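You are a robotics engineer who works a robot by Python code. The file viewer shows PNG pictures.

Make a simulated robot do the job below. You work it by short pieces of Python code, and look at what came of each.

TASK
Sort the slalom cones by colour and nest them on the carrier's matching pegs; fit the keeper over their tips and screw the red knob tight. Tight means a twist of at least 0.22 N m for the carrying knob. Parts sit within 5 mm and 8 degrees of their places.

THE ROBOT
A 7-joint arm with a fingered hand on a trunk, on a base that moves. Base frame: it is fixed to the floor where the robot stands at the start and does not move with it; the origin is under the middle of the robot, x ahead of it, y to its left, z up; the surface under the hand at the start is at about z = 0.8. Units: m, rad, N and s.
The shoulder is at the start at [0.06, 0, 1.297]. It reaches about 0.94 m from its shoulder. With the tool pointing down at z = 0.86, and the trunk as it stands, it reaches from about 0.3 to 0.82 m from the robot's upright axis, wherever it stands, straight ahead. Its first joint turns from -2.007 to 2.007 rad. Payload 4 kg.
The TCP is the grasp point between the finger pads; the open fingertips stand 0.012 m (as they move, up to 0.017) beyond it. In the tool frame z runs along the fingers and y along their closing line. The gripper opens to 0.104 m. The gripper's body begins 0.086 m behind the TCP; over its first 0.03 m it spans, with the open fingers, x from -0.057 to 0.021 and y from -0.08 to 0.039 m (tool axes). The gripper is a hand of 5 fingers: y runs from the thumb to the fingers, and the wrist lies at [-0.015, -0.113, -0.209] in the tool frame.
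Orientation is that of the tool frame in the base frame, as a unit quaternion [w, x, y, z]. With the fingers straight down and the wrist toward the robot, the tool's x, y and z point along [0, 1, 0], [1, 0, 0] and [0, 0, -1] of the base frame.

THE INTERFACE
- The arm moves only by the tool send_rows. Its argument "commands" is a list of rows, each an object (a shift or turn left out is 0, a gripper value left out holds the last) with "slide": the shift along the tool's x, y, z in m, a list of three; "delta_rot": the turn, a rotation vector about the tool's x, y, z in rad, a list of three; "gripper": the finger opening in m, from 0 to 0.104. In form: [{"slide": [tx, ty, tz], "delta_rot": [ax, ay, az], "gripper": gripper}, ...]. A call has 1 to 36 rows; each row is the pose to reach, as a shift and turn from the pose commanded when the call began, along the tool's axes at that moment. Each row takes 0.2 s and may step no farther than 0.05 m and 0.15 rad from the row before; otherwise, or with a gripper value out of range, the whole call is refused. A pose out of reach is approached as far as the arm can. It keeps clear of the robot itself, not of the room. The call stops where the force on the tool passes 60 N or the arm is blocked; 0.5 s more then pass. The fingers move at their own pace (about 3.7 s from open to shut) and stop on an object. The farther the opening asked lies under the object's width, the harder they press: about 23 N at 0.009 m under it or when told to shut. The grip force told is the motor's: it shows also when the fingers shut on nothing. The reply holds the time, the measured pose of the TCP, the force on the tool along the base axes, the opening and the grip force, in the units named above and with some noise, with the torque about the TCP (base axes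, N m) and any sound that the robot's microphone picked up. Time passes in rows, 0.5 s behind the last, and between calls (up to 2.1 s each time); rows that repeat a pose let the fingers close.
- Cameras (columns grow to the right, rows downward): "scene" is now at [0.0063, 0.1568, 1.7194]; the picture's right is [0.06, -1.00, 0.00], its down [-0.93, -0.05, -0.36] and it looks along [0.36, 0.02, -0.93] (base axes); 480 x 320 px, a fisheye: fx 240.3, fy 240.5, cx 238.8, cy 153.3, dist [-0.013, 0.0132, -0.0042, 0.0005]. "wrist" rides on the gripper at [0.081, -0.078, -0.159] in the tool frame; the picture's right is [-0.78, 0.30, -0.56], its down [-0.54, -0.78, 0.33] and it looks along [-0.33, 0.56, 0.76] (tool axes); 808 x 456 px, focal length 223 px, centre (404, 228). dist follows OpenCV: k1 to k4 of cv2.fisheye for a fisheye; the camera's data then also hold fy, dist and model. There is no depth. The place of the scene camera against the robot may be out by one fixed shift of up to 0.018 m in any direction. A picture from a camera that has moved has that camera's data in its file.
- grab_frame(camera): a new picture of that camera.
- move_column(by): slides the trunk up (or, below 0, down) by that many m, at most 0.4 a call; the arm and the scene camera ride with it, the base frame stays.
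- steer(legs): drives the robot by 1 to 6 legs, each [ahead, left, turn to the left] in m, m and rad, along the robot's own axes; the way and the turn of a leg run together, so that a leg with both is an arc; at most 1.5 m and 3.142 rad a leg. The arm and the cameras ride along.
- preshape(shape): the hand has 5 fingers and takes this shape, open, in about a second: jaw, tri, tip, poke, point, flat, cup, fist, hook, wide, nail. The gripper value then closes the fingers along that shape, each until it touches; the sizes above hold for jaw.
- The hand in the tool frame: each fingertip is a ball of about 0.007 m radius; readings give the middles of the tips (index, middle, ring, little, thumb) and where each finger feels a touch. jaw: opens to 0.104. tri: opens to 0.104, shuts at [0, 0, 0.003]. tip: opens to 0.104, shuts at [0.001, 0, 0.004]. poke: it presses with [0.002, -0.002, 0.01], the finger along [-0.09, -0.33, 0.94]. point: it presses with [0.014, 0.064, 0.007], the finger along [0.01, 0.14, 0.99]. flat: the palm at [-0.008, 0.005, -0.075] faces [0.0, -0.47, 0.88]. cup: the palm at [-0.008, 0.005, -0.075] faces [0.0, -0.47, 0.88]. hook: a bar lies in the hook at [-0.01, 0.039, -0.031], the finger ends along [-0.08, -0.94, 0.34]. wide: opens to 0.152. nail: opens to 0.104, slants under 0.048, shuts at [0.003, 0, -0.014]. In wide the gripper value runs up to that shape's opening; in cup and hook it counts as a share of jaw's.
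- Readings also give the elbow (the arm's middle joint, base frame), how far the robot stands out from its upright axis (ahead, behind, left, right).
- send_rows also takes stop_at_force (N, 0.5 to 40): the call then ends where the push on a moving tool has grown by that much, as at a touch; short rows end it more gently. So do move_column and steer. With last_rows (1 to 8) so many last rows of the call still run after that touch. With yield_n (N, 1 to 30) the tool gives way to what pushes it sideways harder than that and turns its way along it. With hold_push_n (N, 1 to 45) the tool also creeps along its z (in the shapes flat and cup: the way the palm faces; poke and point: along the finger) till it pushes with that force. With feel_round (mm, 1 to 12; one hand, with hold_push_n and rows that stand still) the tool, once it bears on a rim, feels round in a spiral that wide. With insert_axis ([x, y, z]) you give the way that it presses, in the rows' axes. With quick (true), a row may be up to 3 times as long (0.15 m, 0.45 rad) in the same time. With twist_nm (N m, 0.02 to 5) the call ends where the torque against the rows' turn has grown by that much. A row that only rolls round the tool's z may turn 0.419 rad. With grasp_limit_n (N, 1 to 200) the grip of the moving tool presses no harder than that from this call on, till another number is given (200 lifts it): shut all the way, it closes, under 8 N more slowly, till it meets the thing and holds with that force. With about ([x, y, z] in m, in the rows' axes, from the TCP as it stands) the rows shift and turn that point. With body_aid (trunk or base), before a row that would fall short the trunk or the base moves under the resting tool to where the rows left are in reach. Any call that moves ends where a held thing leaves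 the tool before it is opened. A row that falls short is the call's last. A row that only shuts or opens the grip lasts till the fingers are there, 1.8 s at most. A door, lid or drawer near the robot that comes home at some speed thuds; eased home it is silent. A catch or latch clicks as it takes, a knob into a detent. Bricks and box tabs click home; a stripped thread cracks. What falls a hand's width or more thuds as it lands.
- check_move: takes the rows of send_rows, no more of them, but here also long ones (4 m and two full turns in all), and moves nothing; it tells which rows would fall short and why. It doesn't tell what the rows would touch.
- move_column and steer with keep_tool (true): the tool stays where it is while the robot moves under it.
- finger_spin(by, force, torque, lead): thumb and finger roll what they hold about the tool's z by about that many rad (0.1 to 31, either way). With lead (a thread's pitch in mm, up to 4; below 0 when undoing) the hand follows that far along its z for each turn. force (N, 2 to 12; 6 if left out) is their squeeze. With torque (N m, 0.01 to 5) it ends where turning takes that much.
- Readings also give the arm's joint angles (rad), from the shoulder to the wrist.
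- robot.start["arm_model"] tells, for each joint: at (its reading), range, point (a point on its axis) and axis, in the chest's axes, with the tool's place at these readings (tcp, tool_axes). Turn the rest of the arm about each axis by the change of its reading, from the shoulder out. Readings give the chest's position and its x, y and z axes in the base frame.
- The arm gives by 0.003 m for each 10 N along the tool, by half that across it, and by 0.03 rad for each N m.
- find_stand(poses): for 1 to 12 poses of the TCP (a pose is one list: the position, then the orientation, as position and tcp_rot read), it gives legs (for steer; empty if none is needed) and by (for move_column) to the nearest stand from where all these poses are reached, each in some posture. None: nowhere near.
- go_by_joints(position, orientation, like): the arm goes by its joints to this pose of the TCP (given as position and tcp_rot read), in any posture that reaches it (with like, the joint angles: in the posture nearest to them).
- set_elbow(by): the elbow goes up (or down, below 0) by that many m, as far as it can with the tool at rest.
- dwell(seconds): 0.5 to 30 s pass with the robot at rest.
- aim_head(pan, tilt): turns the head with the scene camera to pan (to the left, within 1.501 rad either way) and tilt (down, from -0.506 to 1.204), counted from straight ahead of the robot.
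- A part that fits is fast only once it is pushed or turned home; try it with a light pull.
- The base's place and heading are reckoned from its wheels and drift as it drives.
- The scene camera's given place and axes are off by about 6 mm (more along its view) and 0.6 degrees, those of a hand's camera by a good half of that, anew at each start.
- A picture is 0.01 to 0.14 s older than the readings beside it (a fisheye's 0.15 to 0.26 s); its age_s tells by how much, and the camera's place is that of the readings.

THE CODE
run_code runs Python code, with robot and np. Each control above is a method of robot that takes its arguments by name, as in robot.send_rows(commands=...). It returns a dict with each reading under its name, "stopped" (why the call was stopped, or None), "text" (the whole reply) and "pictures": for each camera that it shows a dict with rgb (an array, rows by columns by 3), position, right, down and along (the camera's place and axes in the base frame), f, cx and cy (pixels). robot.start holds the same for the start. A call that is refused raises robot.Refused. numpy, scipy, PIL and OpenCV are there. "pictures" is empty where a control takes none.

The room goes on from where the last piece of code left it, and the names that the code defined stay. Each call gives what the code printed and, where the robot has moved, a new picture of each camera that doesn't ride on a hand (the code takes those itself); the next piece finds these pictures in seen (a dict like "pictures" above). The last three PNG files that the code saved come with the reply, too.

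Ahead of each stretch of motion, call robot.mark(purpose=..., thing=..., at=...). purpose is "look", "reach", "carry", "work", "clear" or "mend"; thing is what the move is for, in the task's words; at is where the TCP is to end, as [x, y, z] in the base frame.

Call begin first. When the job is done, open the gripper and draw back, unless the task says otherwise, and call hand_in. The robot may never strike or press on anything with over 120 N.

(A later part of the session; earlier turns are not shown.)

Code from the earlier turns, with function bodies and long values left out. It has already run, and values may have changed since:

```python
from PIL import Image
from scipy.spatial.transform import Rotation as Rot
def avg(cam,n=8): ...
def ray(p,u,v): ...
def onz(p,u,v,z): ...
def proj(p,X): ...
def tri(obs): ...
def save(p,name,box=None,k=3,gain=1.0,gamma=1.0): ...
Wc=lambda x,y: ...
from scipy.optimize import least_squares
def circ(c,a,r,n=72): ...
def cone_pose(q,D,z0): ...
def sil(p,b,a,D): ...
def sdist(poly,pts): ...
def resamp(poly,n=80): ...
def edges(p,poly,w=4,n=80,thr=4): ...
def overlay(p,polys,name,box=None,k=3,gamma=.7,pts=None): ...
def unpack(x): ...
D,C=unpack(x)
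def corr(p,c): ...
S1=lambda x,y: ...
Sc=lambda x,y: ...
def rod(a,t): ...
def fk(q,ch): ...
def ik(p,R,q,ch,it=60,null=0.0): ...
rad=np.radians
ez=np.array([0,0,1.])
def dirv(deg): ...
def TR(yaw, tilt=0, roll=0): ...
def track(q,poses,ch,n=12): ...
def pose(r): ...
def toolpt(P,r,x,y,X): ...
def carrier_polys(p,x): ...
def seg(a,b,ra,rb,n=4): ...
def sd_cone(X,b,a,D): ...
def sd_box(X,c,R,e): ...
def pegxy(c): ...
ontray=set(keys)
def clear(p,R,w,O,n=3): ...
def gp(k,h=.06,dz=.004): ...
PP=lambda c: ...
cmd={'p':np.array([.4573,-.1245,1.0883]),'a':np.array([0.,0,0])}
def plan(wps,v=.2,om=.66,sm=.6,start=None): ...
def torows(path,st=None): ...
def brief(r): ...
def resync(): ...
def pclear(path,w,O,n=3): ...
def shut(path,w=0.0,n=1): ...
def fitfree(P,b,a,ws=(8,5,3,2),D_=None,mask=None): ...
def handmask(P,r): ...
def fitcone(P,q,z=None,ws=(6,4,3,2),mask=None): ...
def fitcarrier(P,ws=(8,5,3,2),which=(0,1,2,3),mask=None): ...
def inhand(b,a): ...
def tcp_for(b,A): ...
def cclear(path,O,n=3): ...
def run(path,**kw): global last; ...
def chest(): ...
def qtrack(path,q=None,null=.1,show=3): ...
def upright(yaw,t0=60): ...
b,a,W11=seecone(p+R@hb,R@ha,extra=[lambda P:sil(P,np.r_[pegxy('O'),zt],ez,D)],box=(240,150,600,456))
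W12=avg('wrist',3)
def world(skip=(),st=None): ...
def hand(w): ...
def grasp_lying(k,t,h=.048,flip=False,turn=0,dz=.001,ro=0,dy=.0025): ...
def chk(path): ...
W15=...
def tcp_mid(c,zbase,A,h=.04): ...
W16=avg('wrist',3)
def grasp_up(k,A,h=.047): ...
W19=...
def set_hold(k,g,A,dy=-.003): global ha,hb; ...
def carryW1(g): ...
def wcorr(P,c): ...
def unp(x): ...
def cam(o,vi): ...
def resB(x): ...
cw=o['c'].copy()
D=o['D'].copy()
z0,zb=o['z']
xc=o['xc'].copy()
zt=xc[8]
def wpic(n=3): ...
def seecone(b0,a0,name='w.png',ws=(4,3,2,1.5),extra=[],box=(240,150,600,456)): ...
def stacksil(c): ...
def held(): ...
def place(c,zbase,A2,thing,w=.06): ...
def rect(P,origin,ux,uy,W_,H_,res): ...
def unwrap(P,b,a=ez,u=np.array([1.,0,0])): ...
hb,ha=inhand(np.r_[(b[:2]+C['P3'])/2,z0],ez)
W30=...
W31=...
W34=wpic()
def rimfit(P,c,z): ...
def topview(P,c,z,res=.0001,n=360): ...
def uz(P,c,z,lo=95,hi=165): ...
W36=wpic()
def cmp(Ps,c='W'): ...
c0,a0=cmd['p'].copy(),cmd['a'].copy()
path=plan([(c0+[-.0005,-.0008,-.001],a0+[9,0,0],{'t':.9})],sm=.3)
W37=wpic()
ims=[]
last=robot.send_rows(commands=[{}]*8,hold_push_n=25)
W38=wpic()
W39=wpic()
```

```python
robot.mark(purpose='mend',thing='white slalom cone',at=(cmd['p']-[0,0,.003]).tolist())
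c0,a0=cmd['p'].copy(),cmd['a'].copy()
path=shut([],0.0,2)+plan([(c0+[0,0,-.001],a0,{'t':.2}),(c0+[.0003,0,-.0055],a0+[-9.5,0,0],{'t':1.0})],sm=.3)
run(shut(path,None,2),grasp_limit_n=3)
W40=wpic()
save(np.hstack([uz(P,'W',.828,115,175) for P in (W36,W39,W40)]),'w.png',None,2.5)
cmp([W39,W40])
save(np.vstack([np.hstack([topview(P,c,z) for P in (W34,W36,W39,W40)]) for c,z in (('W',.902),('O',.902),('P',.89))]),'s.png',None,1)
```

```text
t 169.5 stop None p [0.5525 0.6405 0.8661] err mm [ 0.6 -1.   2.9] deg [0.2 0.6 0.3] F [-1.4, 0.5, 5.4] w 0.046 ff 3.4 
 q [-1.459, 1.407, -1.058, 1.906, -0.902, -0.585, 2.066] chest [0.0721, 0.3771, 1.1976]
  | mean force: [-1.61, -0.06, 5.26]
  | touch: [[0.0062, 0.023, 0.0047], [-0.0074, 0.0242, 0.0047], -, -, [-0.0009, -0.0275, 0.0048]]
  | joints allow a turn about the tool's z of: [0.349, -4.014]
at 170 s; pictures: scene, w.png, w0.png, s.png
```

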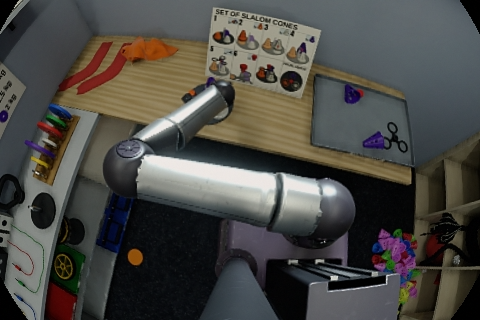

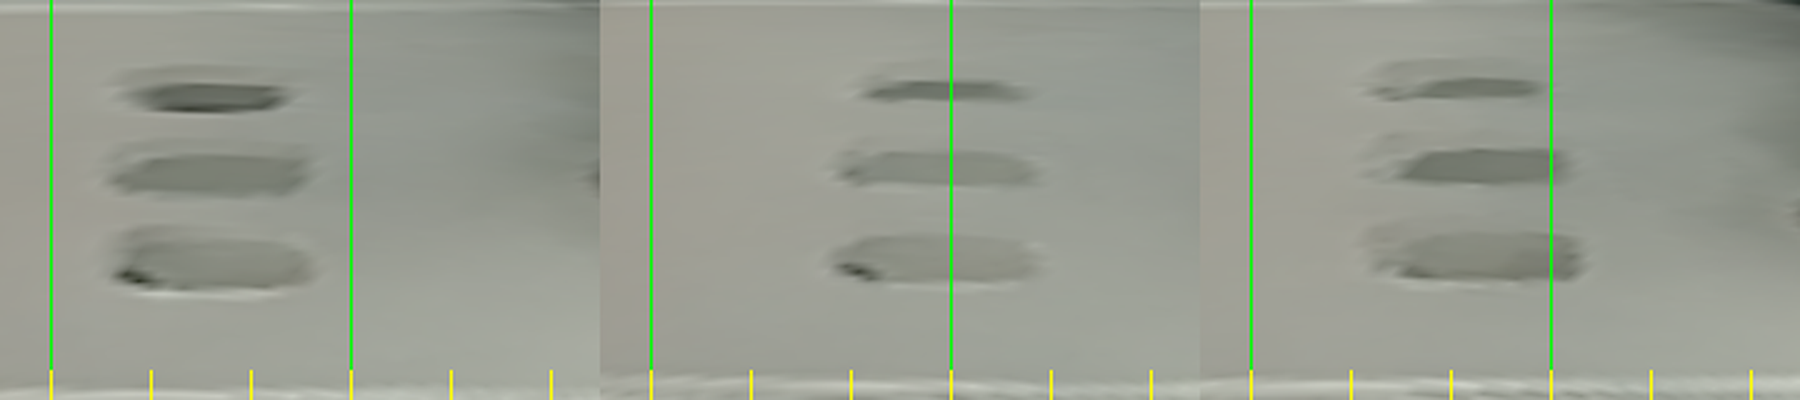

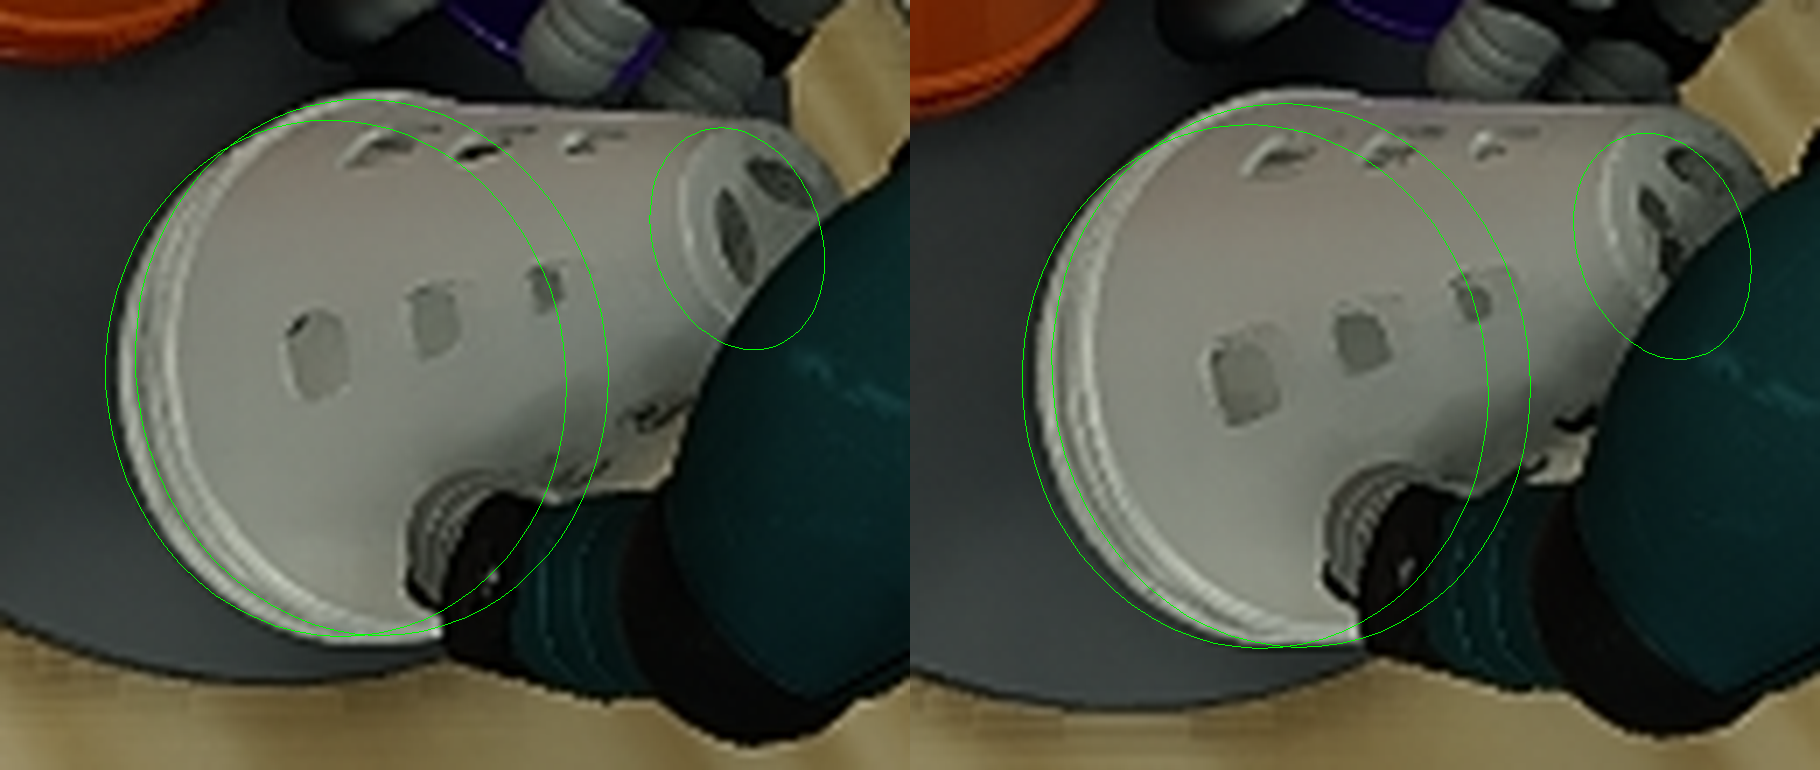

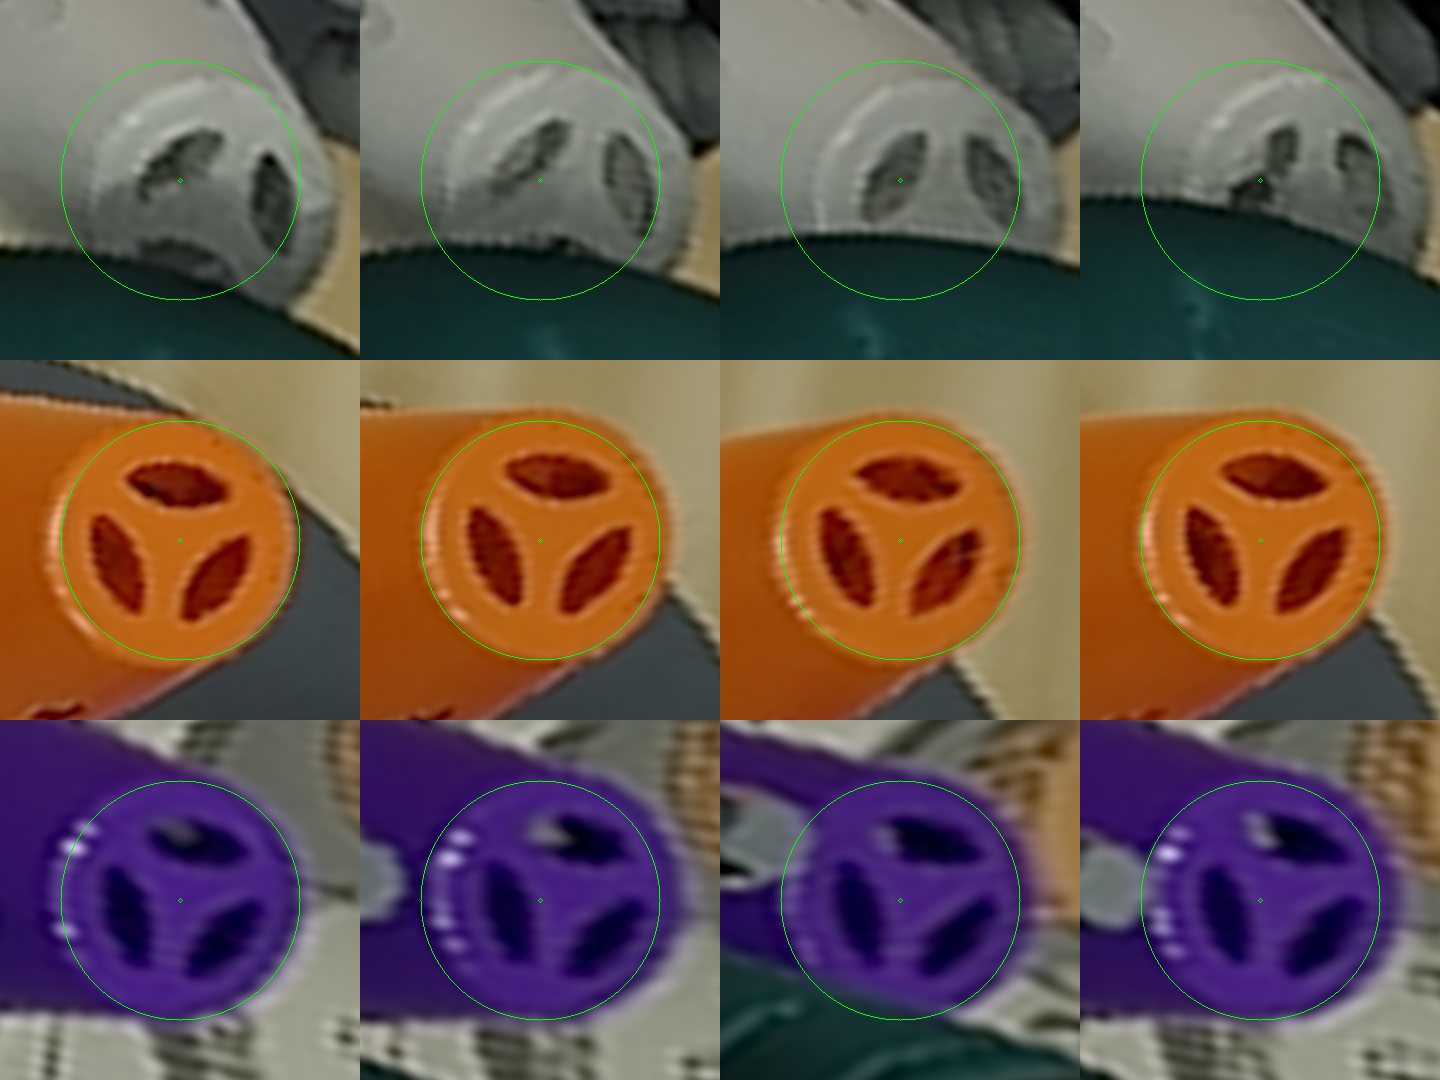

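```python
c0,a0=cmd['p'].copy(),cmd['a'].copy()
path=plan([(c0+[0,-.0003,-.003],a0+[-11,0,0],{'t':1.0})],sm=.3)
run(path)
W41=wpic()
save(np.hstack([uz(P,'W',.828,105,165) for P in (W36,W40,W41)]),'w.png',None,2.5)
cmp([W40,W41])
save(np.vstack([np.hstack([topview(P,c,z) for P in (W34,W36,W40,W41)]) for c,z in (('W',.902),('O',.902),('P',.89))]),'s.png',None,1)
```

```text
t 171.3 stop None p [0.5532 0.6424 0.8649] err mm [0.7 2.2 1.8] deg [0.1 0.  0.7] F [-0.5, 0.0, 7.3] w 0.0465 ff 3.1 
 q [-1.428, 1.306, -0.948, 1.873, -1.058, -0.347, 2.286] chest [0.0721, 0.377, 1.1976]
  | touch: [[0.0051, 0.0234, 0.0052], [-0.0085, 0.0249, 0.0052], -, -, [-0.0014, -0.0275, 0.005]]
  | joints allow a turn about the tool's z of: [0.0, -4.189]
at 171 s; pictures: scene, w.png, w0.png, s.png
```

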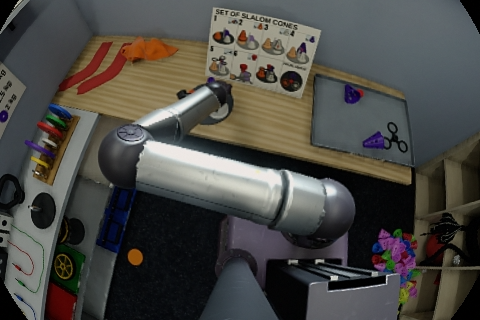

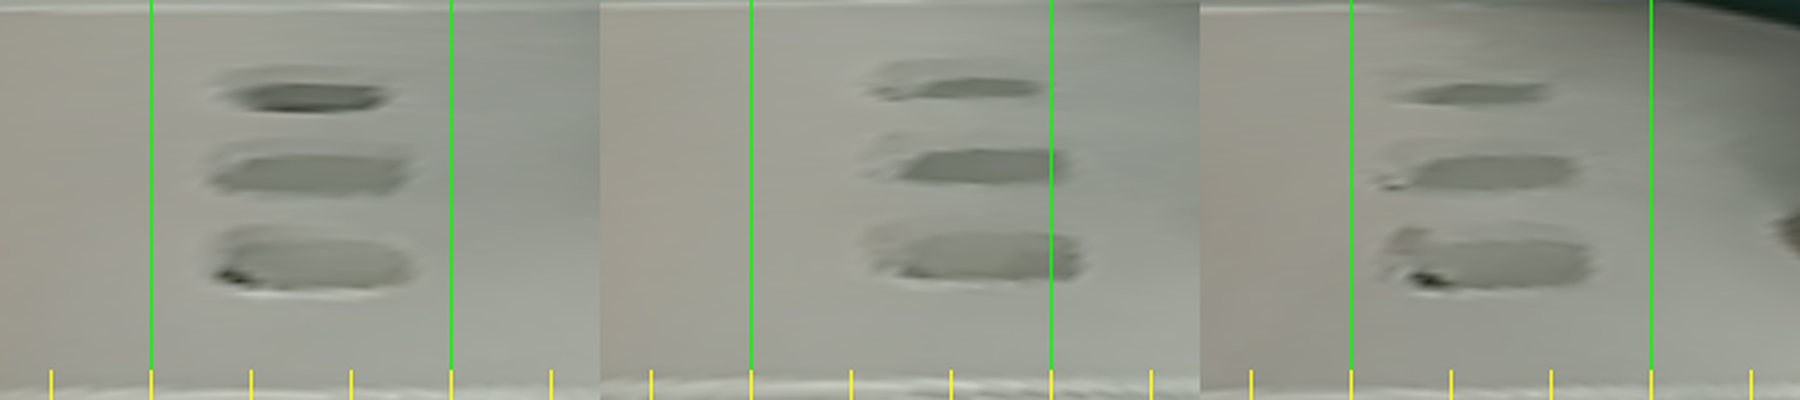

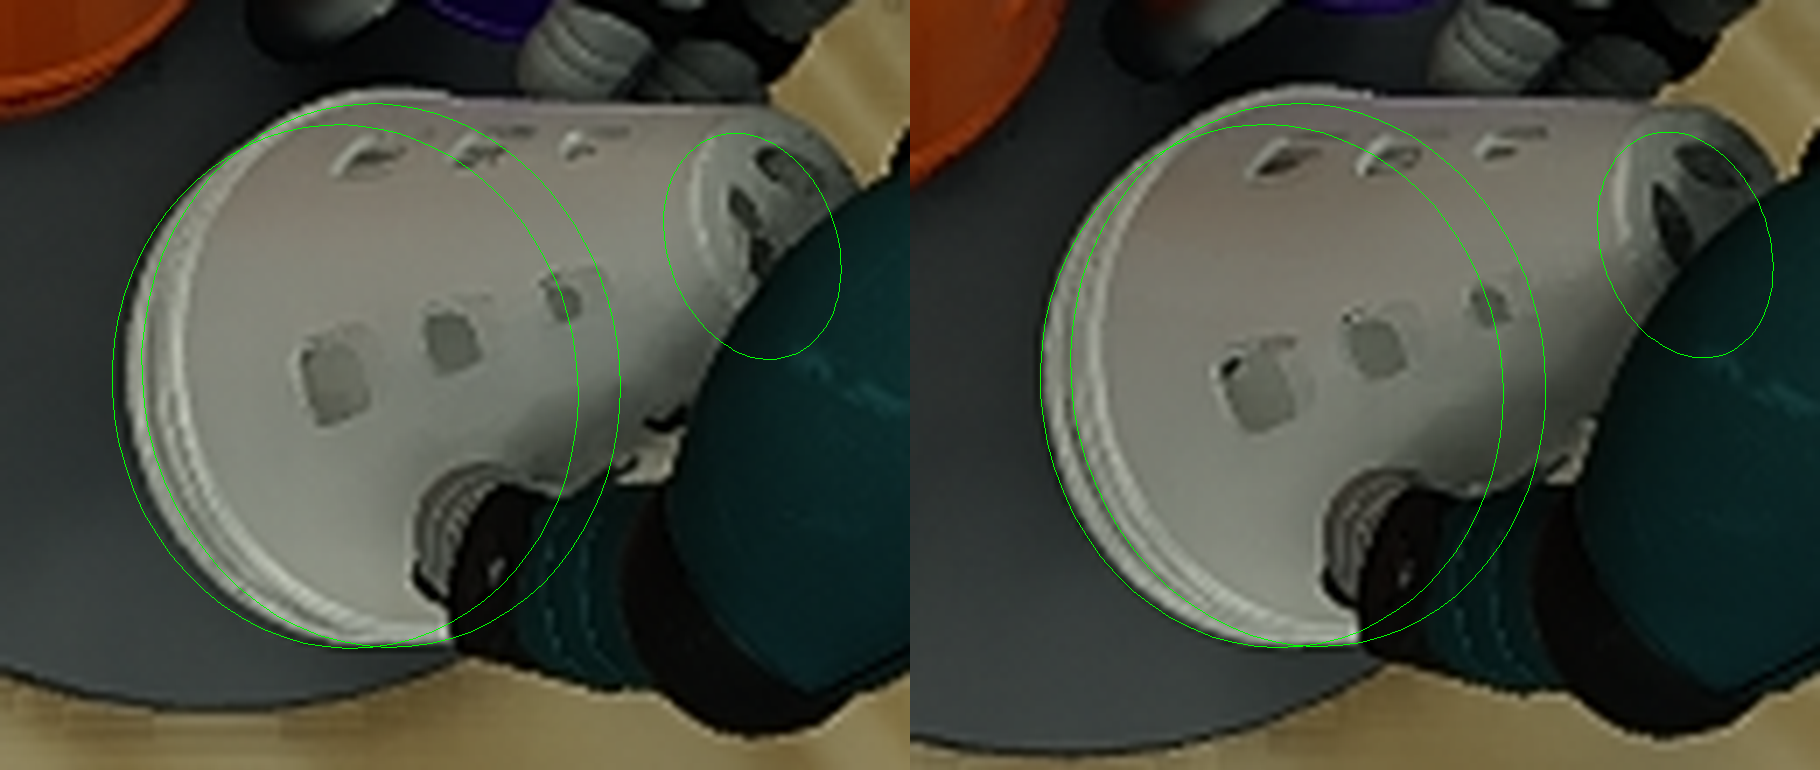

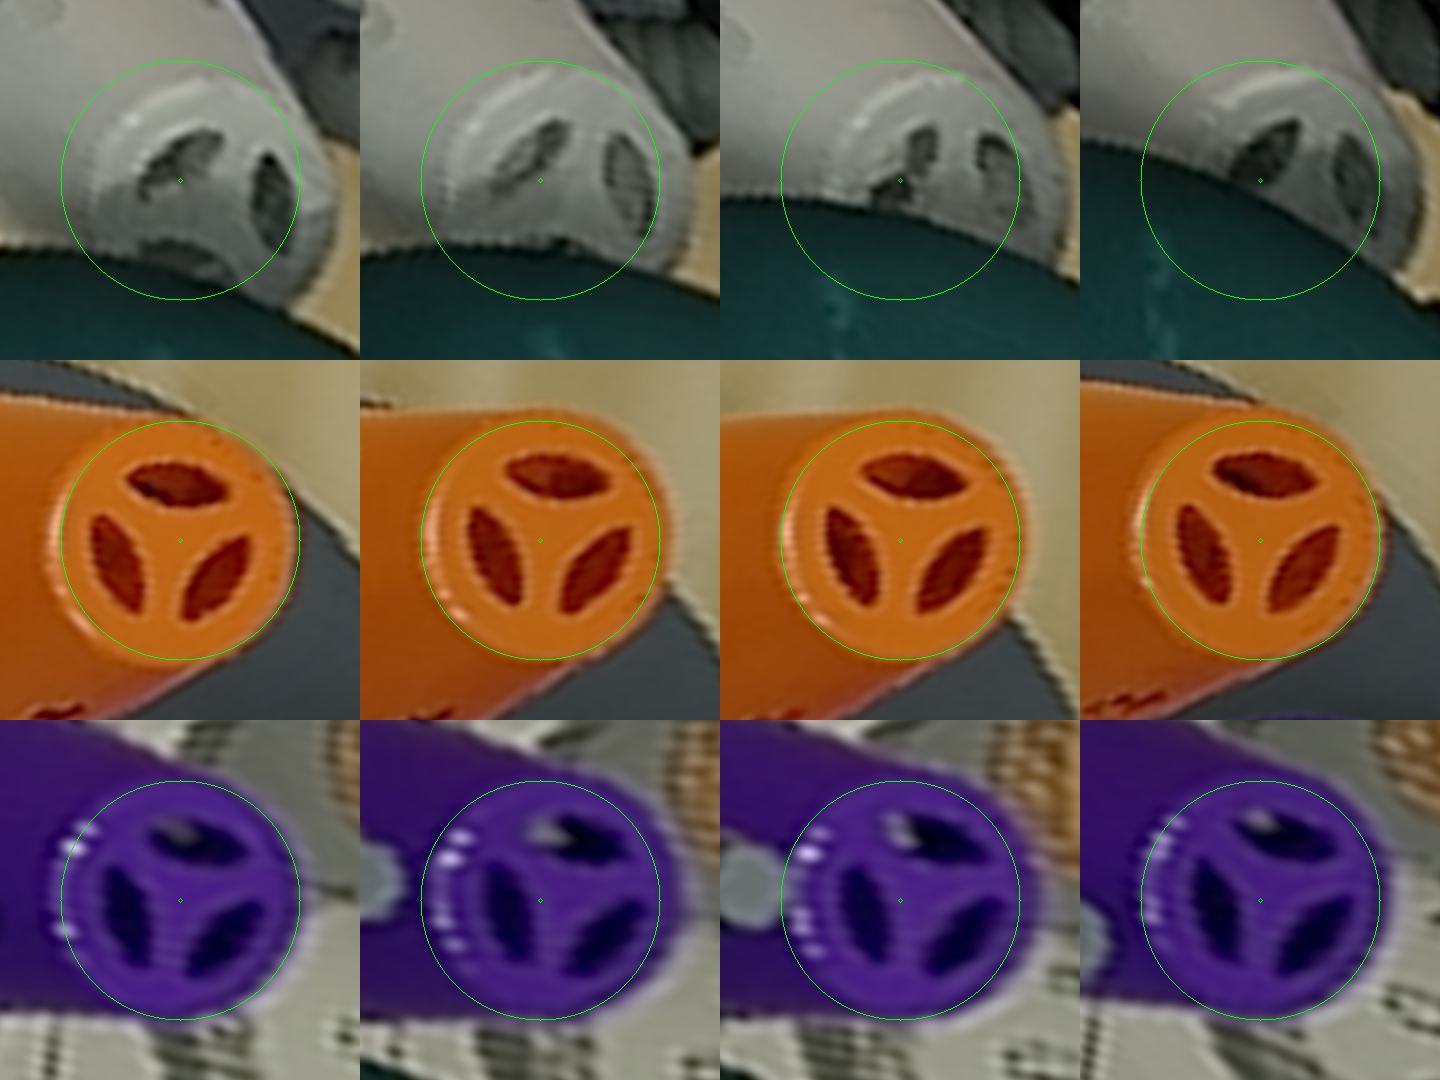

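```python
c0,a0=cmd['p'].copy(),cmd['a'].copy()
path=plan([(c0+[0,0,.007],a0,{'t':.4}),(c0+[0,0,.007],a0+[3.8,0,0],{'t':.4})],sm=.2)
run(shut(path,.062))
W42=wpic()
save(np.hstack([uz(P,'W',.828,105,165) for P in (W36,W41,W42)]),'w.png',None,2.5)
cmp([W34,W42])
save(np.vstack([np.hstack([topview(P,c,z) for P in (W34,W36,W41,W42)]) for c,z in (('W',.902),('O',.902),('P',.89))]),'s.png',None,1)
```

```text
t 173.5 stop None p [0.5532 0.6415 0.868 ] err mm [ 0.  -0.9 -3.9] deg [-0.   0.4  0.3] F [-0.1, 0.1, -0.2] w 0.0632 ff 0.0 
 q [-1.443, 1.332, -0.993, 1.887, -1.021, -0.424, 2.222] chest [0.0721, 0.3769, 1.1979]
  | joints allow a turn about the tool's z of: [0.175, -4.363]
at 174 s; pictures: scene, w.png, w0.png, s.png
```

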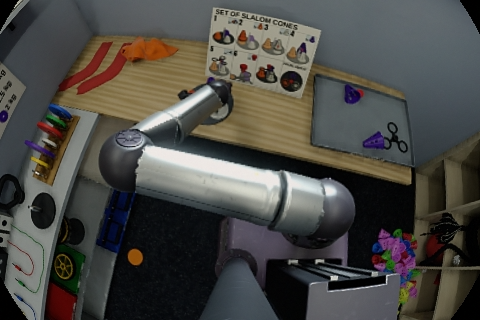

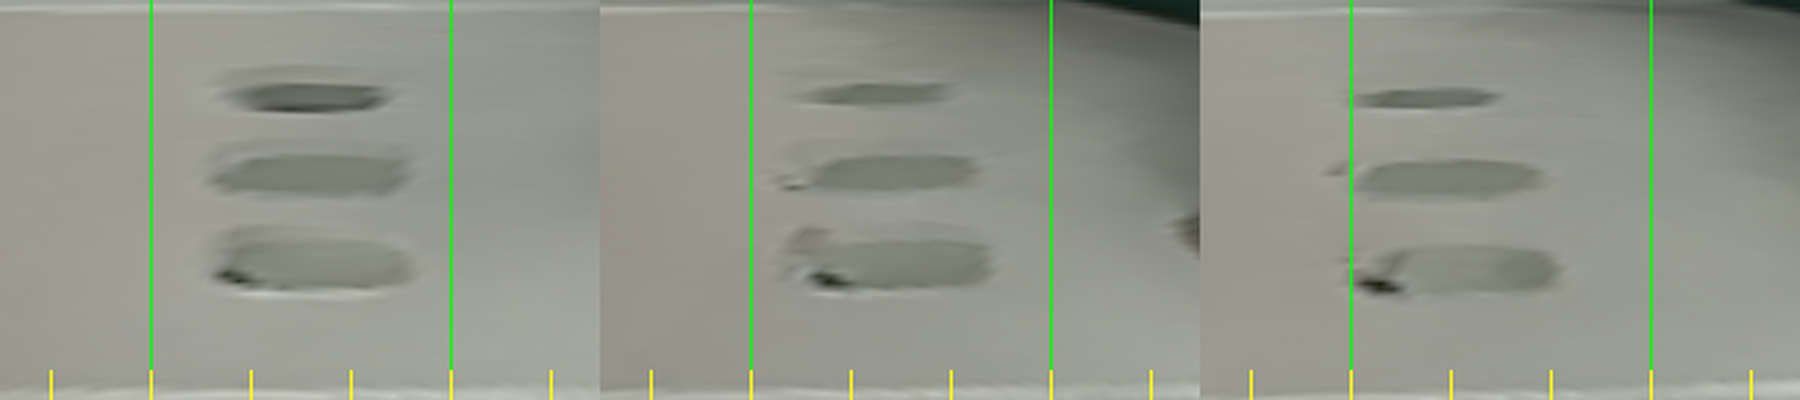

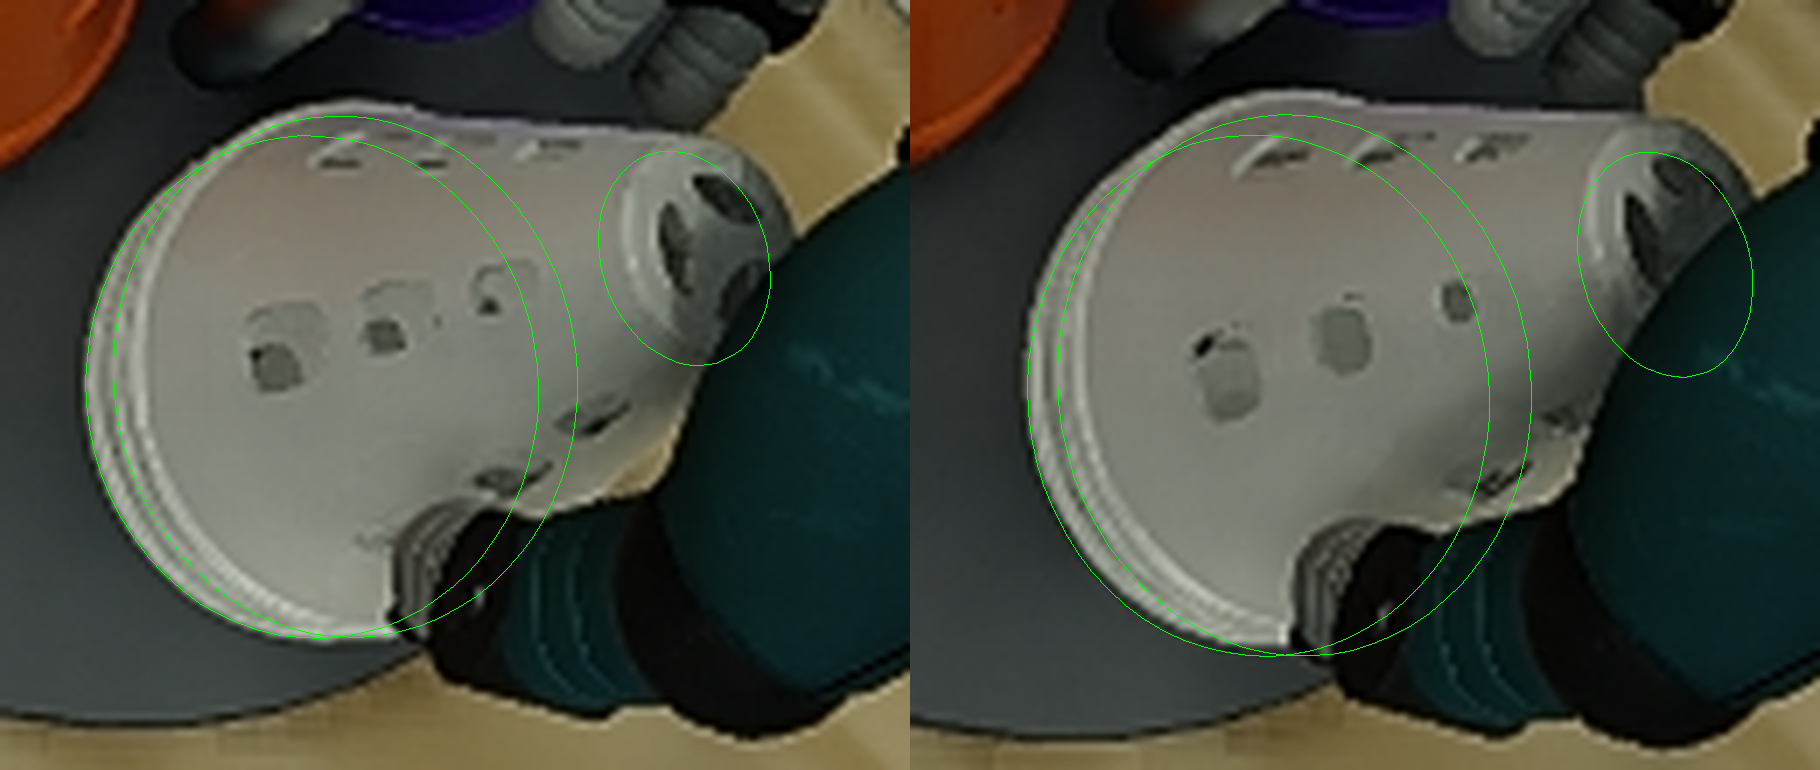

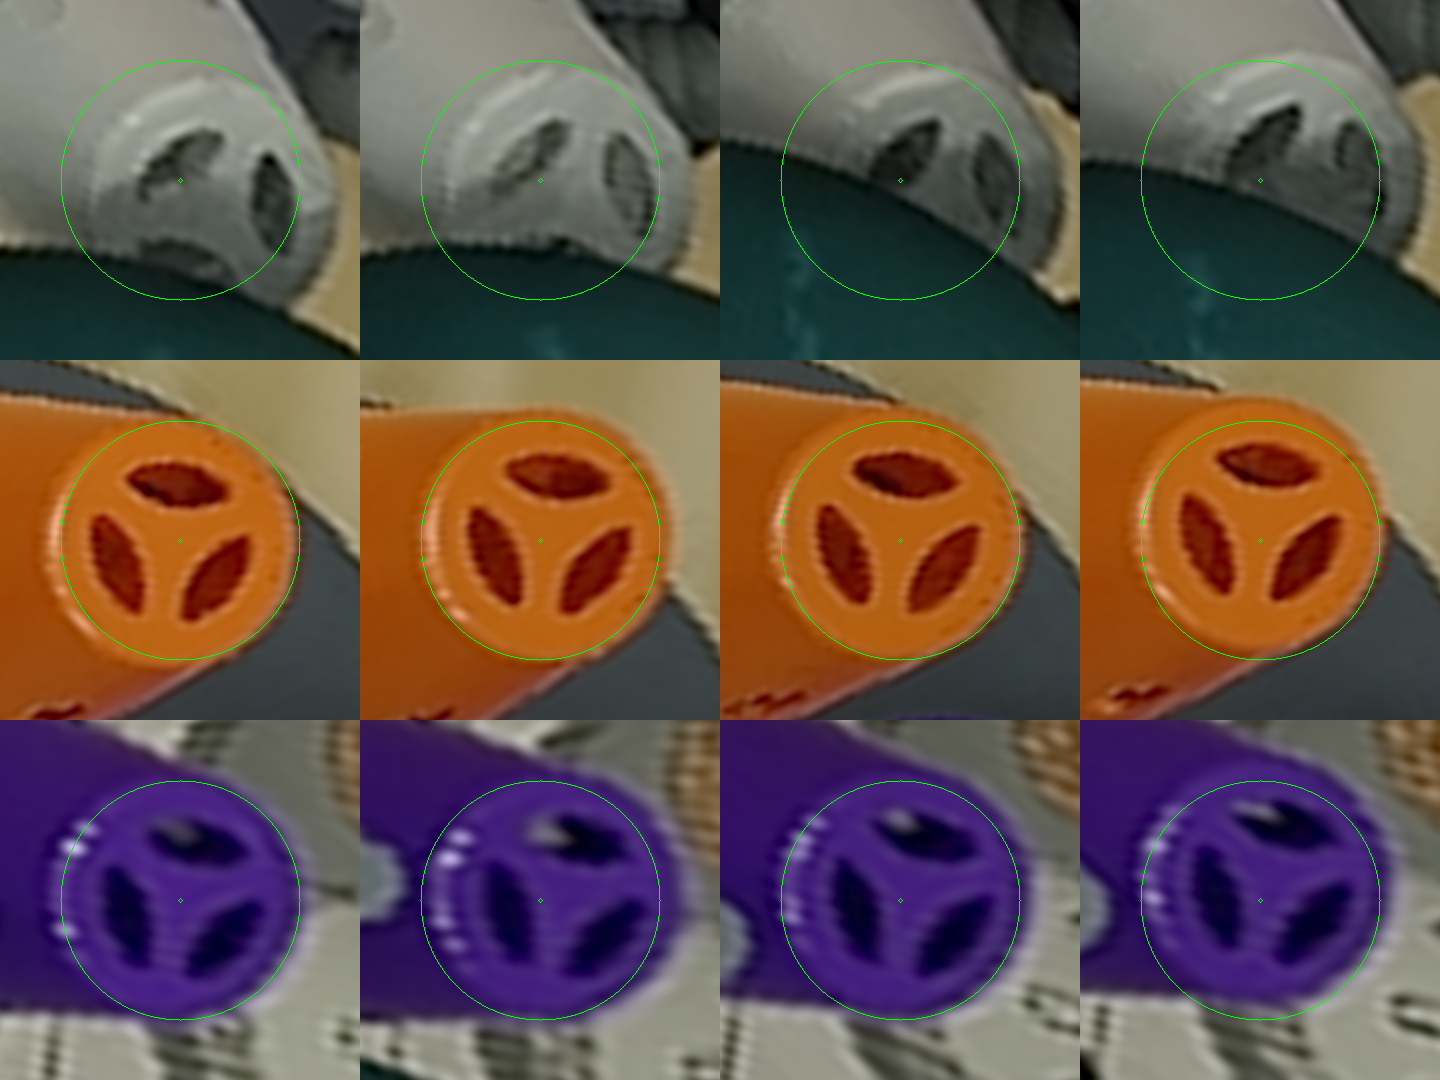

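```python
def toA(R,a0): return least_squares(lambda a:Rot.from_matrix(R@TR(*a).T).as_rotvec(),np.array(a0,float)).x
def grasp_rho(k,t,rho,h=.048,dy=.003,dz=.001):
    _,A=grasp_lying(k,t);b,a=cone_pose(C[k],D,z0);A=toA(rod(a,rad(rho))@TR(*A),A)
    return gp(k,h,dz)-TR(*A)[:,2]*.0035+TR(*A)[:,1]*dy,A
for t in (-40,-48):
  for rho in (-12,0,12):
    g,A=grasp_rho('P2',t,rho);print(t,rho,A,clear(g,TR(*A),.066,world(),5))
for yw in (0,8,15,22,30):
    print(yw,[(t,clear(np.r_[pegxy('P'),.87]+TR(yw,t)[:,1]*.003,TR(yw,t),.058,world(('pegP',)),2)) for t in (60,68,90)])
```

```text
-40 -12 [  6.9162 -39.4265 -14.8128] [(7, 'fing', 'P2'), (10, 'fing', 'rim'), (10, 'fing', 'table'), (19, 'curl', 'P2'), (57, 'palm', 'P2')]
-40 0 [ 12.6469 -40.       0.    ] [(7, 'fing', 'P2'), (12, 'fing', 'table'), (14, 'fing', 'rim'), (19, 'curl', 'P2'), (57, 'palm', 'P2')]
-40 12 [ 18.3776 -39.4265  14.8128] [(3, 'fing', 'table'), (7, 'fing', 'P2'), (17, 'fing', 'rim'), (19, 'curl', 'P2'), (57, 'palm', 'P2')]
-48 -12 [  3.9186 -47.1248 -16.8725] [(7, 'fing', 'P2'), (9, 'fing', 'rim'), (10, 'fing', 'table'), (22, 'curl', 'P2'), (45, 'cam', 'table')]
-48 0 [ 12.6469 -48.       0.    ] [(7, 'fing', 'P2'), (11, 'fing', 'table'), (13, 'fing', 'rim'), (22, 'curl', 'P2'), (55, 'cam', 'table')]
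-48 12 [ 21.3752 -47.1248  16.8725] [(2, 'fing', 'table'), (7, 'fing', 'P2'), (17, 'fing', 'rim'), (21, 'curl', 'P2'), (55, 'palm', 'P2')]
0 [(60, [(9, 'fing', 'post'), (26, 'fing', 'pegW')]), (68, [(9, 'fing', 'post'), (24, 'fing', 'pegW')]), (90, [(-8, 'wrist', 'table'), (9, 'fing', 'post')])]
8 [(60, [(11, 'fing', 'post'), (30, 'fing', 'pegW')]), (68, [(11, 'fing', 'post'), (30, 'fing', 'pegW')]), (90, [(-8, 'wrist', 'table'), (10, 'curl', 'table')])]
15 [(60, [(13, 'fing', 'post'), (29, 'curl', 'sheet')]), (68, [(13, 'fing', 'post'), (22, 'curl', 'sheet')]), (90, [(-8, 'wrist', 'table'), (9, 'curl', 'sheet')])]
22 [(60, [(16, 'fing', 'post'), (22, 'curl', 'sheet')]), (68, [(15, 'curl', 'sheet'), (16, 'fing', 'post')]), (90, [(-8, 'wrist', 'table'), (2, 'curl', 'sheet')])]
30 [(60, [(14, 'curl', 'sheet'), (16, 'palm', 'sheet')]), (68, [(8, 'curl', 'sheet'), (9, 'palm', 'sheet')]), (90, [(-18, 'wrist', 'sheet'), (-8, 'wrist', 'table')])]
at 174 s; pictures: none, as the robot has not moved
```

```python
g,A=grasp_rho('P2',-46,-8);set_hold('P2',g,A,-.004)
c0,a0=cmd['p'],cmd['a']
p1=plan([(c0+[0,-.002,.075],a0,{'v':.12,'g':.068}),(g+[0,.03,.115],A),(g+[0,.015,.055],A,{'v':.1})])
A2=upright(22.5);print(A2)
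def carryP2(g): return plan([(g+[.01,0.01,.075],np.add(A,[1,3,0]),{'v':.12}),([.56,.38,.97],(15,15,-5)),(tcp_mid('P',.917,A2)+[0,-.035,0],np.add(A2,[0,-3,0])),(tcp_mid('P',.90,A2),A2,{'v':.1})],start={'p':g,'a':np.array(A)})
p2=carryP2(g);p3=[(tcp_mid('P',.822,A2),np.array(A2),None)]
cl=pclear(p1,.063,world(),4);print(len(p1),len(p2),cl,pclear(p2+p3,.06,world(('P2','pegP'))),cclear(p2,world(('P2','table'))))
if chk(p1+[(g,np.array(A),None)]*2+p2+p3) and cl[0][0]>4:
    robot.mark(purpose='reach',thing='purple slalom cone',at=g.tolist())
    run(p1)
    W43=wpic()
    q,e=fitcone(W43,C['P2'],mask=handmask(W43,last));print(q,q-C['P2'],e)
    overlay(W43,[sil(W43,*cone_pose(q,D,z0),D)],'w0.png',None,2)
    if last['stopped'] is None and np.linalg.norm((q-C['P2'])[:2])<.005 and abs(q[2]-C['P2'][2])<.06:
        C['P2']=q;g,A=grasp_rho('P2',-46,-8,h=.047,dy=.0035);set_hold('P2',g,A,-.004)
        run(shut(plan([(g,A)],v=.08,sm=.4),0.0,2),grasp_limit_n=3);print(last['fingertips'])
        p,R=pose(last);b,a,W44=seecone(p+R@hb,R@ha)
```

```text
(22.5, np.float64(62.224223496741985), np.float64(-1.394533133905629e-10))
24 24 [(5, 'fing', 'pegW', 0), (10, 'curl', 'pegW', 0), (16, 'fing', 'post', 1), (30, 'fing', 'P2', 23)] [(16, 'fing', 'rim', 0), (17, 'curl', 'sheet', 24), (17, 'fing', 'table', 0)] [(11, 'post', 23), (19, 'pegP', 20), (33, 'rim', 0)]
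every row is in reach
t 179.2 stop None p [0.4655 0.0349 0.884 ] err mm [ 2.4 -1.  -0.5] deg [0.3 0.6 0.2] F [-0.3, -0.3, 0.3] w 0.0684 ff 0.1 
 q [-0.237, 1.981, -1.166, 2.122, 0.065, -1.508, 0.552] chest [0.0727, 0.3748, 1.1984]
  | joints allow a turn about the tool's z of: [6.283, 0.0]
[ 0.4705 -0.0267  1.7783] [-0.0007  0.     -0.0132] 0.26123129625674224
t 182.9 stop None p [0.4643 0.0211 0.8294] err mm [ 0.6  0.9 -0.5] deg [0.3 0.1 0.4] F [-0.1, -0.6, 0.7] w 0.0381 ff 3.2 
 q [-0.164, 1.997, -1.054, 1.997, 0.138, -1.456, 0.419] chest [0.0727, 0.3747, 1.198]
  | mean force: [0.16, 0.22, -0.12]
  | touch: [[0.0075, 0.0151, 0.0051], [-0.009, 0.0205, 0.0073], -, -, [-0.0003, -0.0269, 0.0054]]
  | joints allow a turn about the tool's z of: [6.283, 0.0]
[[0.0084, 0.0202, 0.0042], [-0.0083, 0.0262, 0.0034], [-0.0244, -0.006, -0.0594], [-0.0366, -0.0088, -0.0659], [0.0009, -0.0332, 0.0032]]
exp [ 0.4711 -0.0259  0.8399] [-0.2029  0.9296 -0.3078] fit [ 0.4636 -0.0119  0.8403] [-0.343   0.9227 -0.1762] 0.3 deg 11.0
at 183 s; pictures: scene, w0.png, w.png
```

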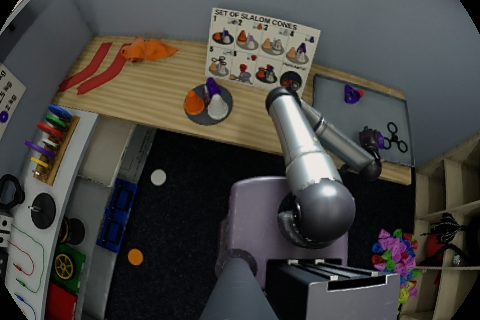

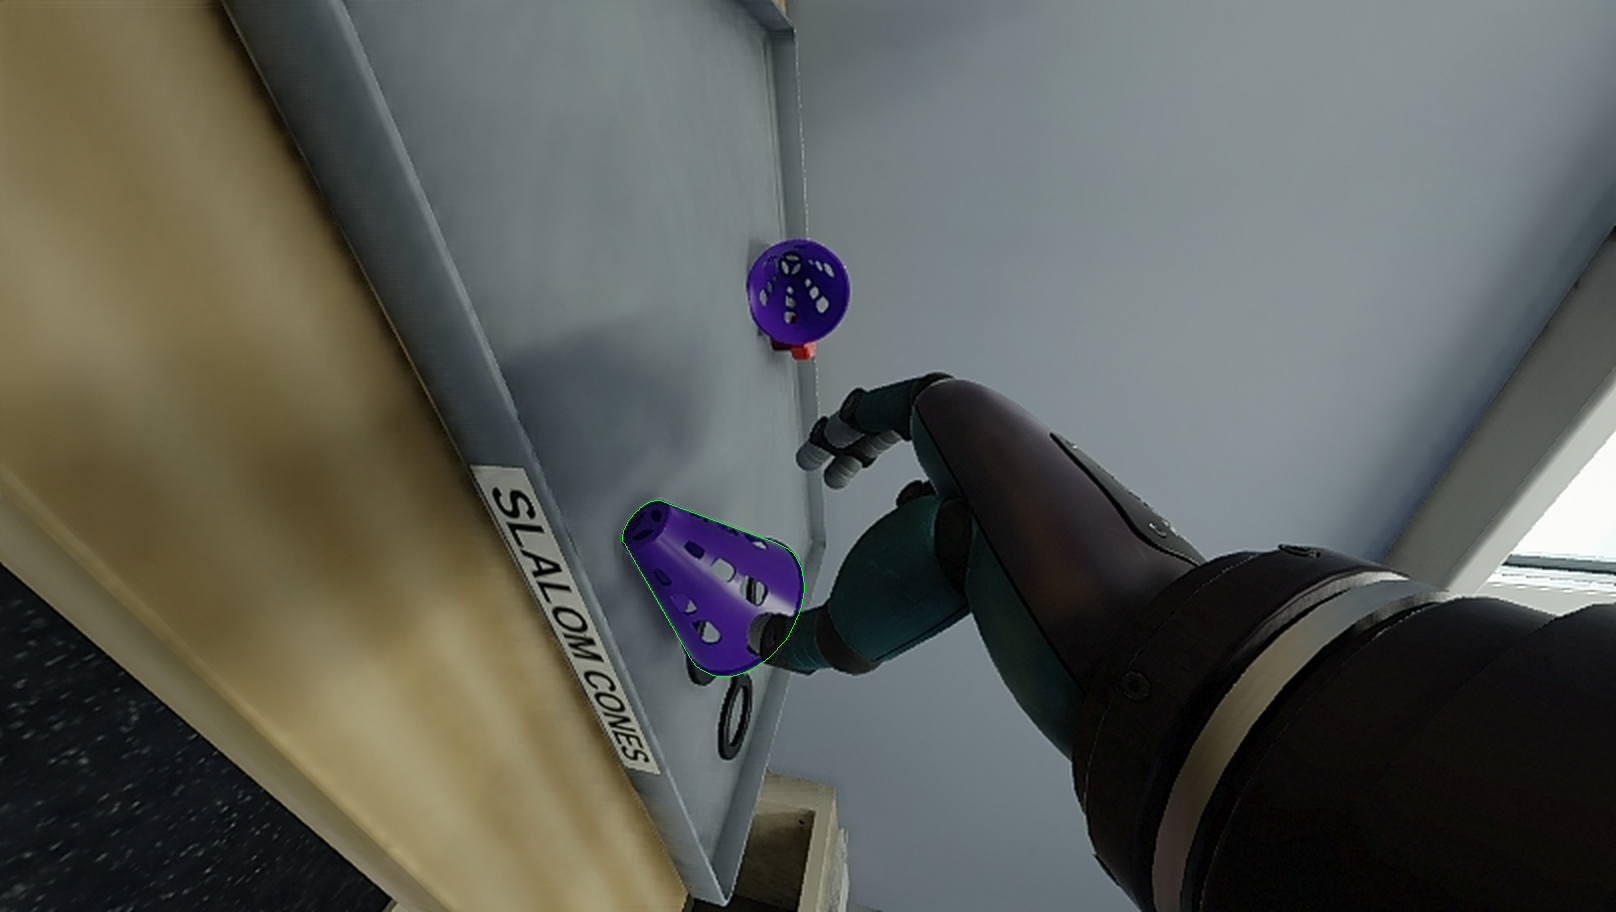

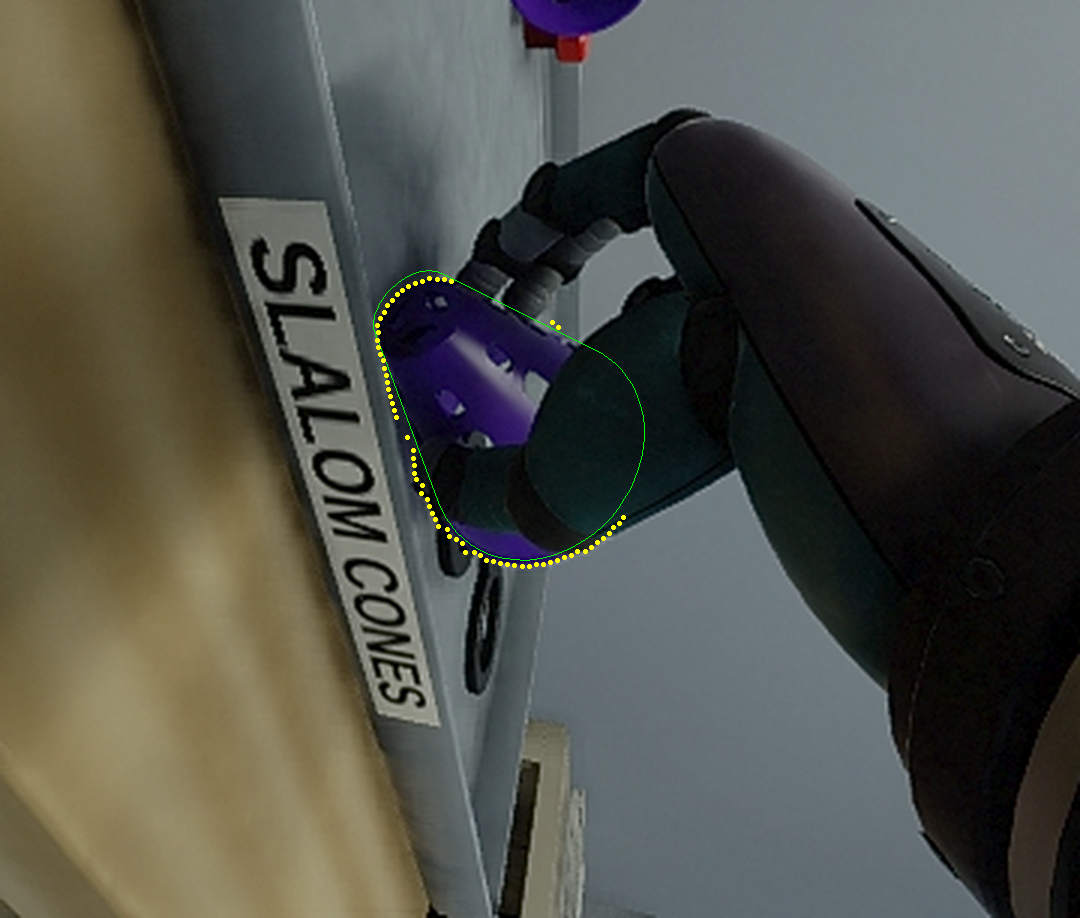

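```python
print(last['elbow'])
robot.mark(purpose='carry',thing='purple slalom cone',at=p3[0][0].tolist())
last=robot.set_elbow(by=0.33);brief(last);resync();print(last['elbow'])
hb[1]=-.005
p2=carryP2(cmd['p']);qtrack(p2+p3,show=6)
if held() and chk(p2+p3) and last['elbow'][2]>1.25:
    run(p2);ontray.discard('P2');print(last['elbow'])
    p,R=pose(last);b,a,W45=seecone(p+R@hb,R@ha,extra=[stacksil('P'),stacksil('W'),stacksil('O')],box=(200,150,640,456))
    save(np.vstack([unwrap(W45,p+R@hb,R@ha),unwrap(W45,b,a),unwrap(W45,np.r_[pegxy('P'),zt]),unwrap(W30,np.r_[pegxy('P'),zt])]),'s.png',None,1)
```

```text
[0.4454, 0.428, 1.0511]
t 185.5 stop None p [0.4635 0.0209 0.8292] err mm [-0.8 -0.2 -0.2] deg [0.1 0.4 0.3] F [1.1, 0.5, -0.2] w 0.0365 ff 2.9 
 q [0.939, 1.218, -0.049, 1.997, -0.501, -1.162, -0.937] chest [0.0722, 0.3743, 1.1978]
  | touch: [[0.0069, 0.0142, 0.004], [-0.0103, 0.0202, 0.0057], -, -, [-0.0011, -0.0251, 0.0045]]
  | out of reach, approached as far as the arm can: row 1
[0.328, 0.1124, 1.3173]
0 [ 0.94  1.21 -0.04  2.   -0.49 -1.16 -0.94] 0.0
6 [ 0.86  0.8   0.09  2.22 -0.56 -0.78 -0.62] 0.0
12 [ 0.95  0.76  0.7   2.17 -0.76 -0.2   0.09] 0.0
18 [ 0.8   1.51  1.2   1.71 -0.73  0.26  0.15] 0.0
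24 [ 0.6   1.99  1.35  1.35 -0.69  0.39 -0.13] 0.0
every row is in reach
t 190.7 stop None p [0.6486 0.6718 0.949 ] err mm [ 1.1 -0.7  0.7] deg [-0.1 -0.2  0.1] F [-0.5, 1.0, -1.0] w 0.0365 ff 2.6 
 q [0.611, 1.777, 1.318, 1.484, -0.593, 0.332, -0.014] chest [0.0734, 0.3744, 1.1974]
  | touch: [[0.0059, 0.0143, 0.0038], [-0.0105, 0.0202, 0.006], -, -, [-0.0004, -0.0246, 0.005]]
  | joints allow a turn about the tool's z of: [2.618, -0.175]
[0.414, 0.1796, 1.1249]
exp [0.6426 0.6735 0.9007] [-0.0036  0.0017  1.    ] fit [0.6438 0.6802 0.894 ] [ 0.0199 -0.0845  0.9962] 0.26 deg 5.1
at 191 s; pictures: scene, w.png, s.png
```

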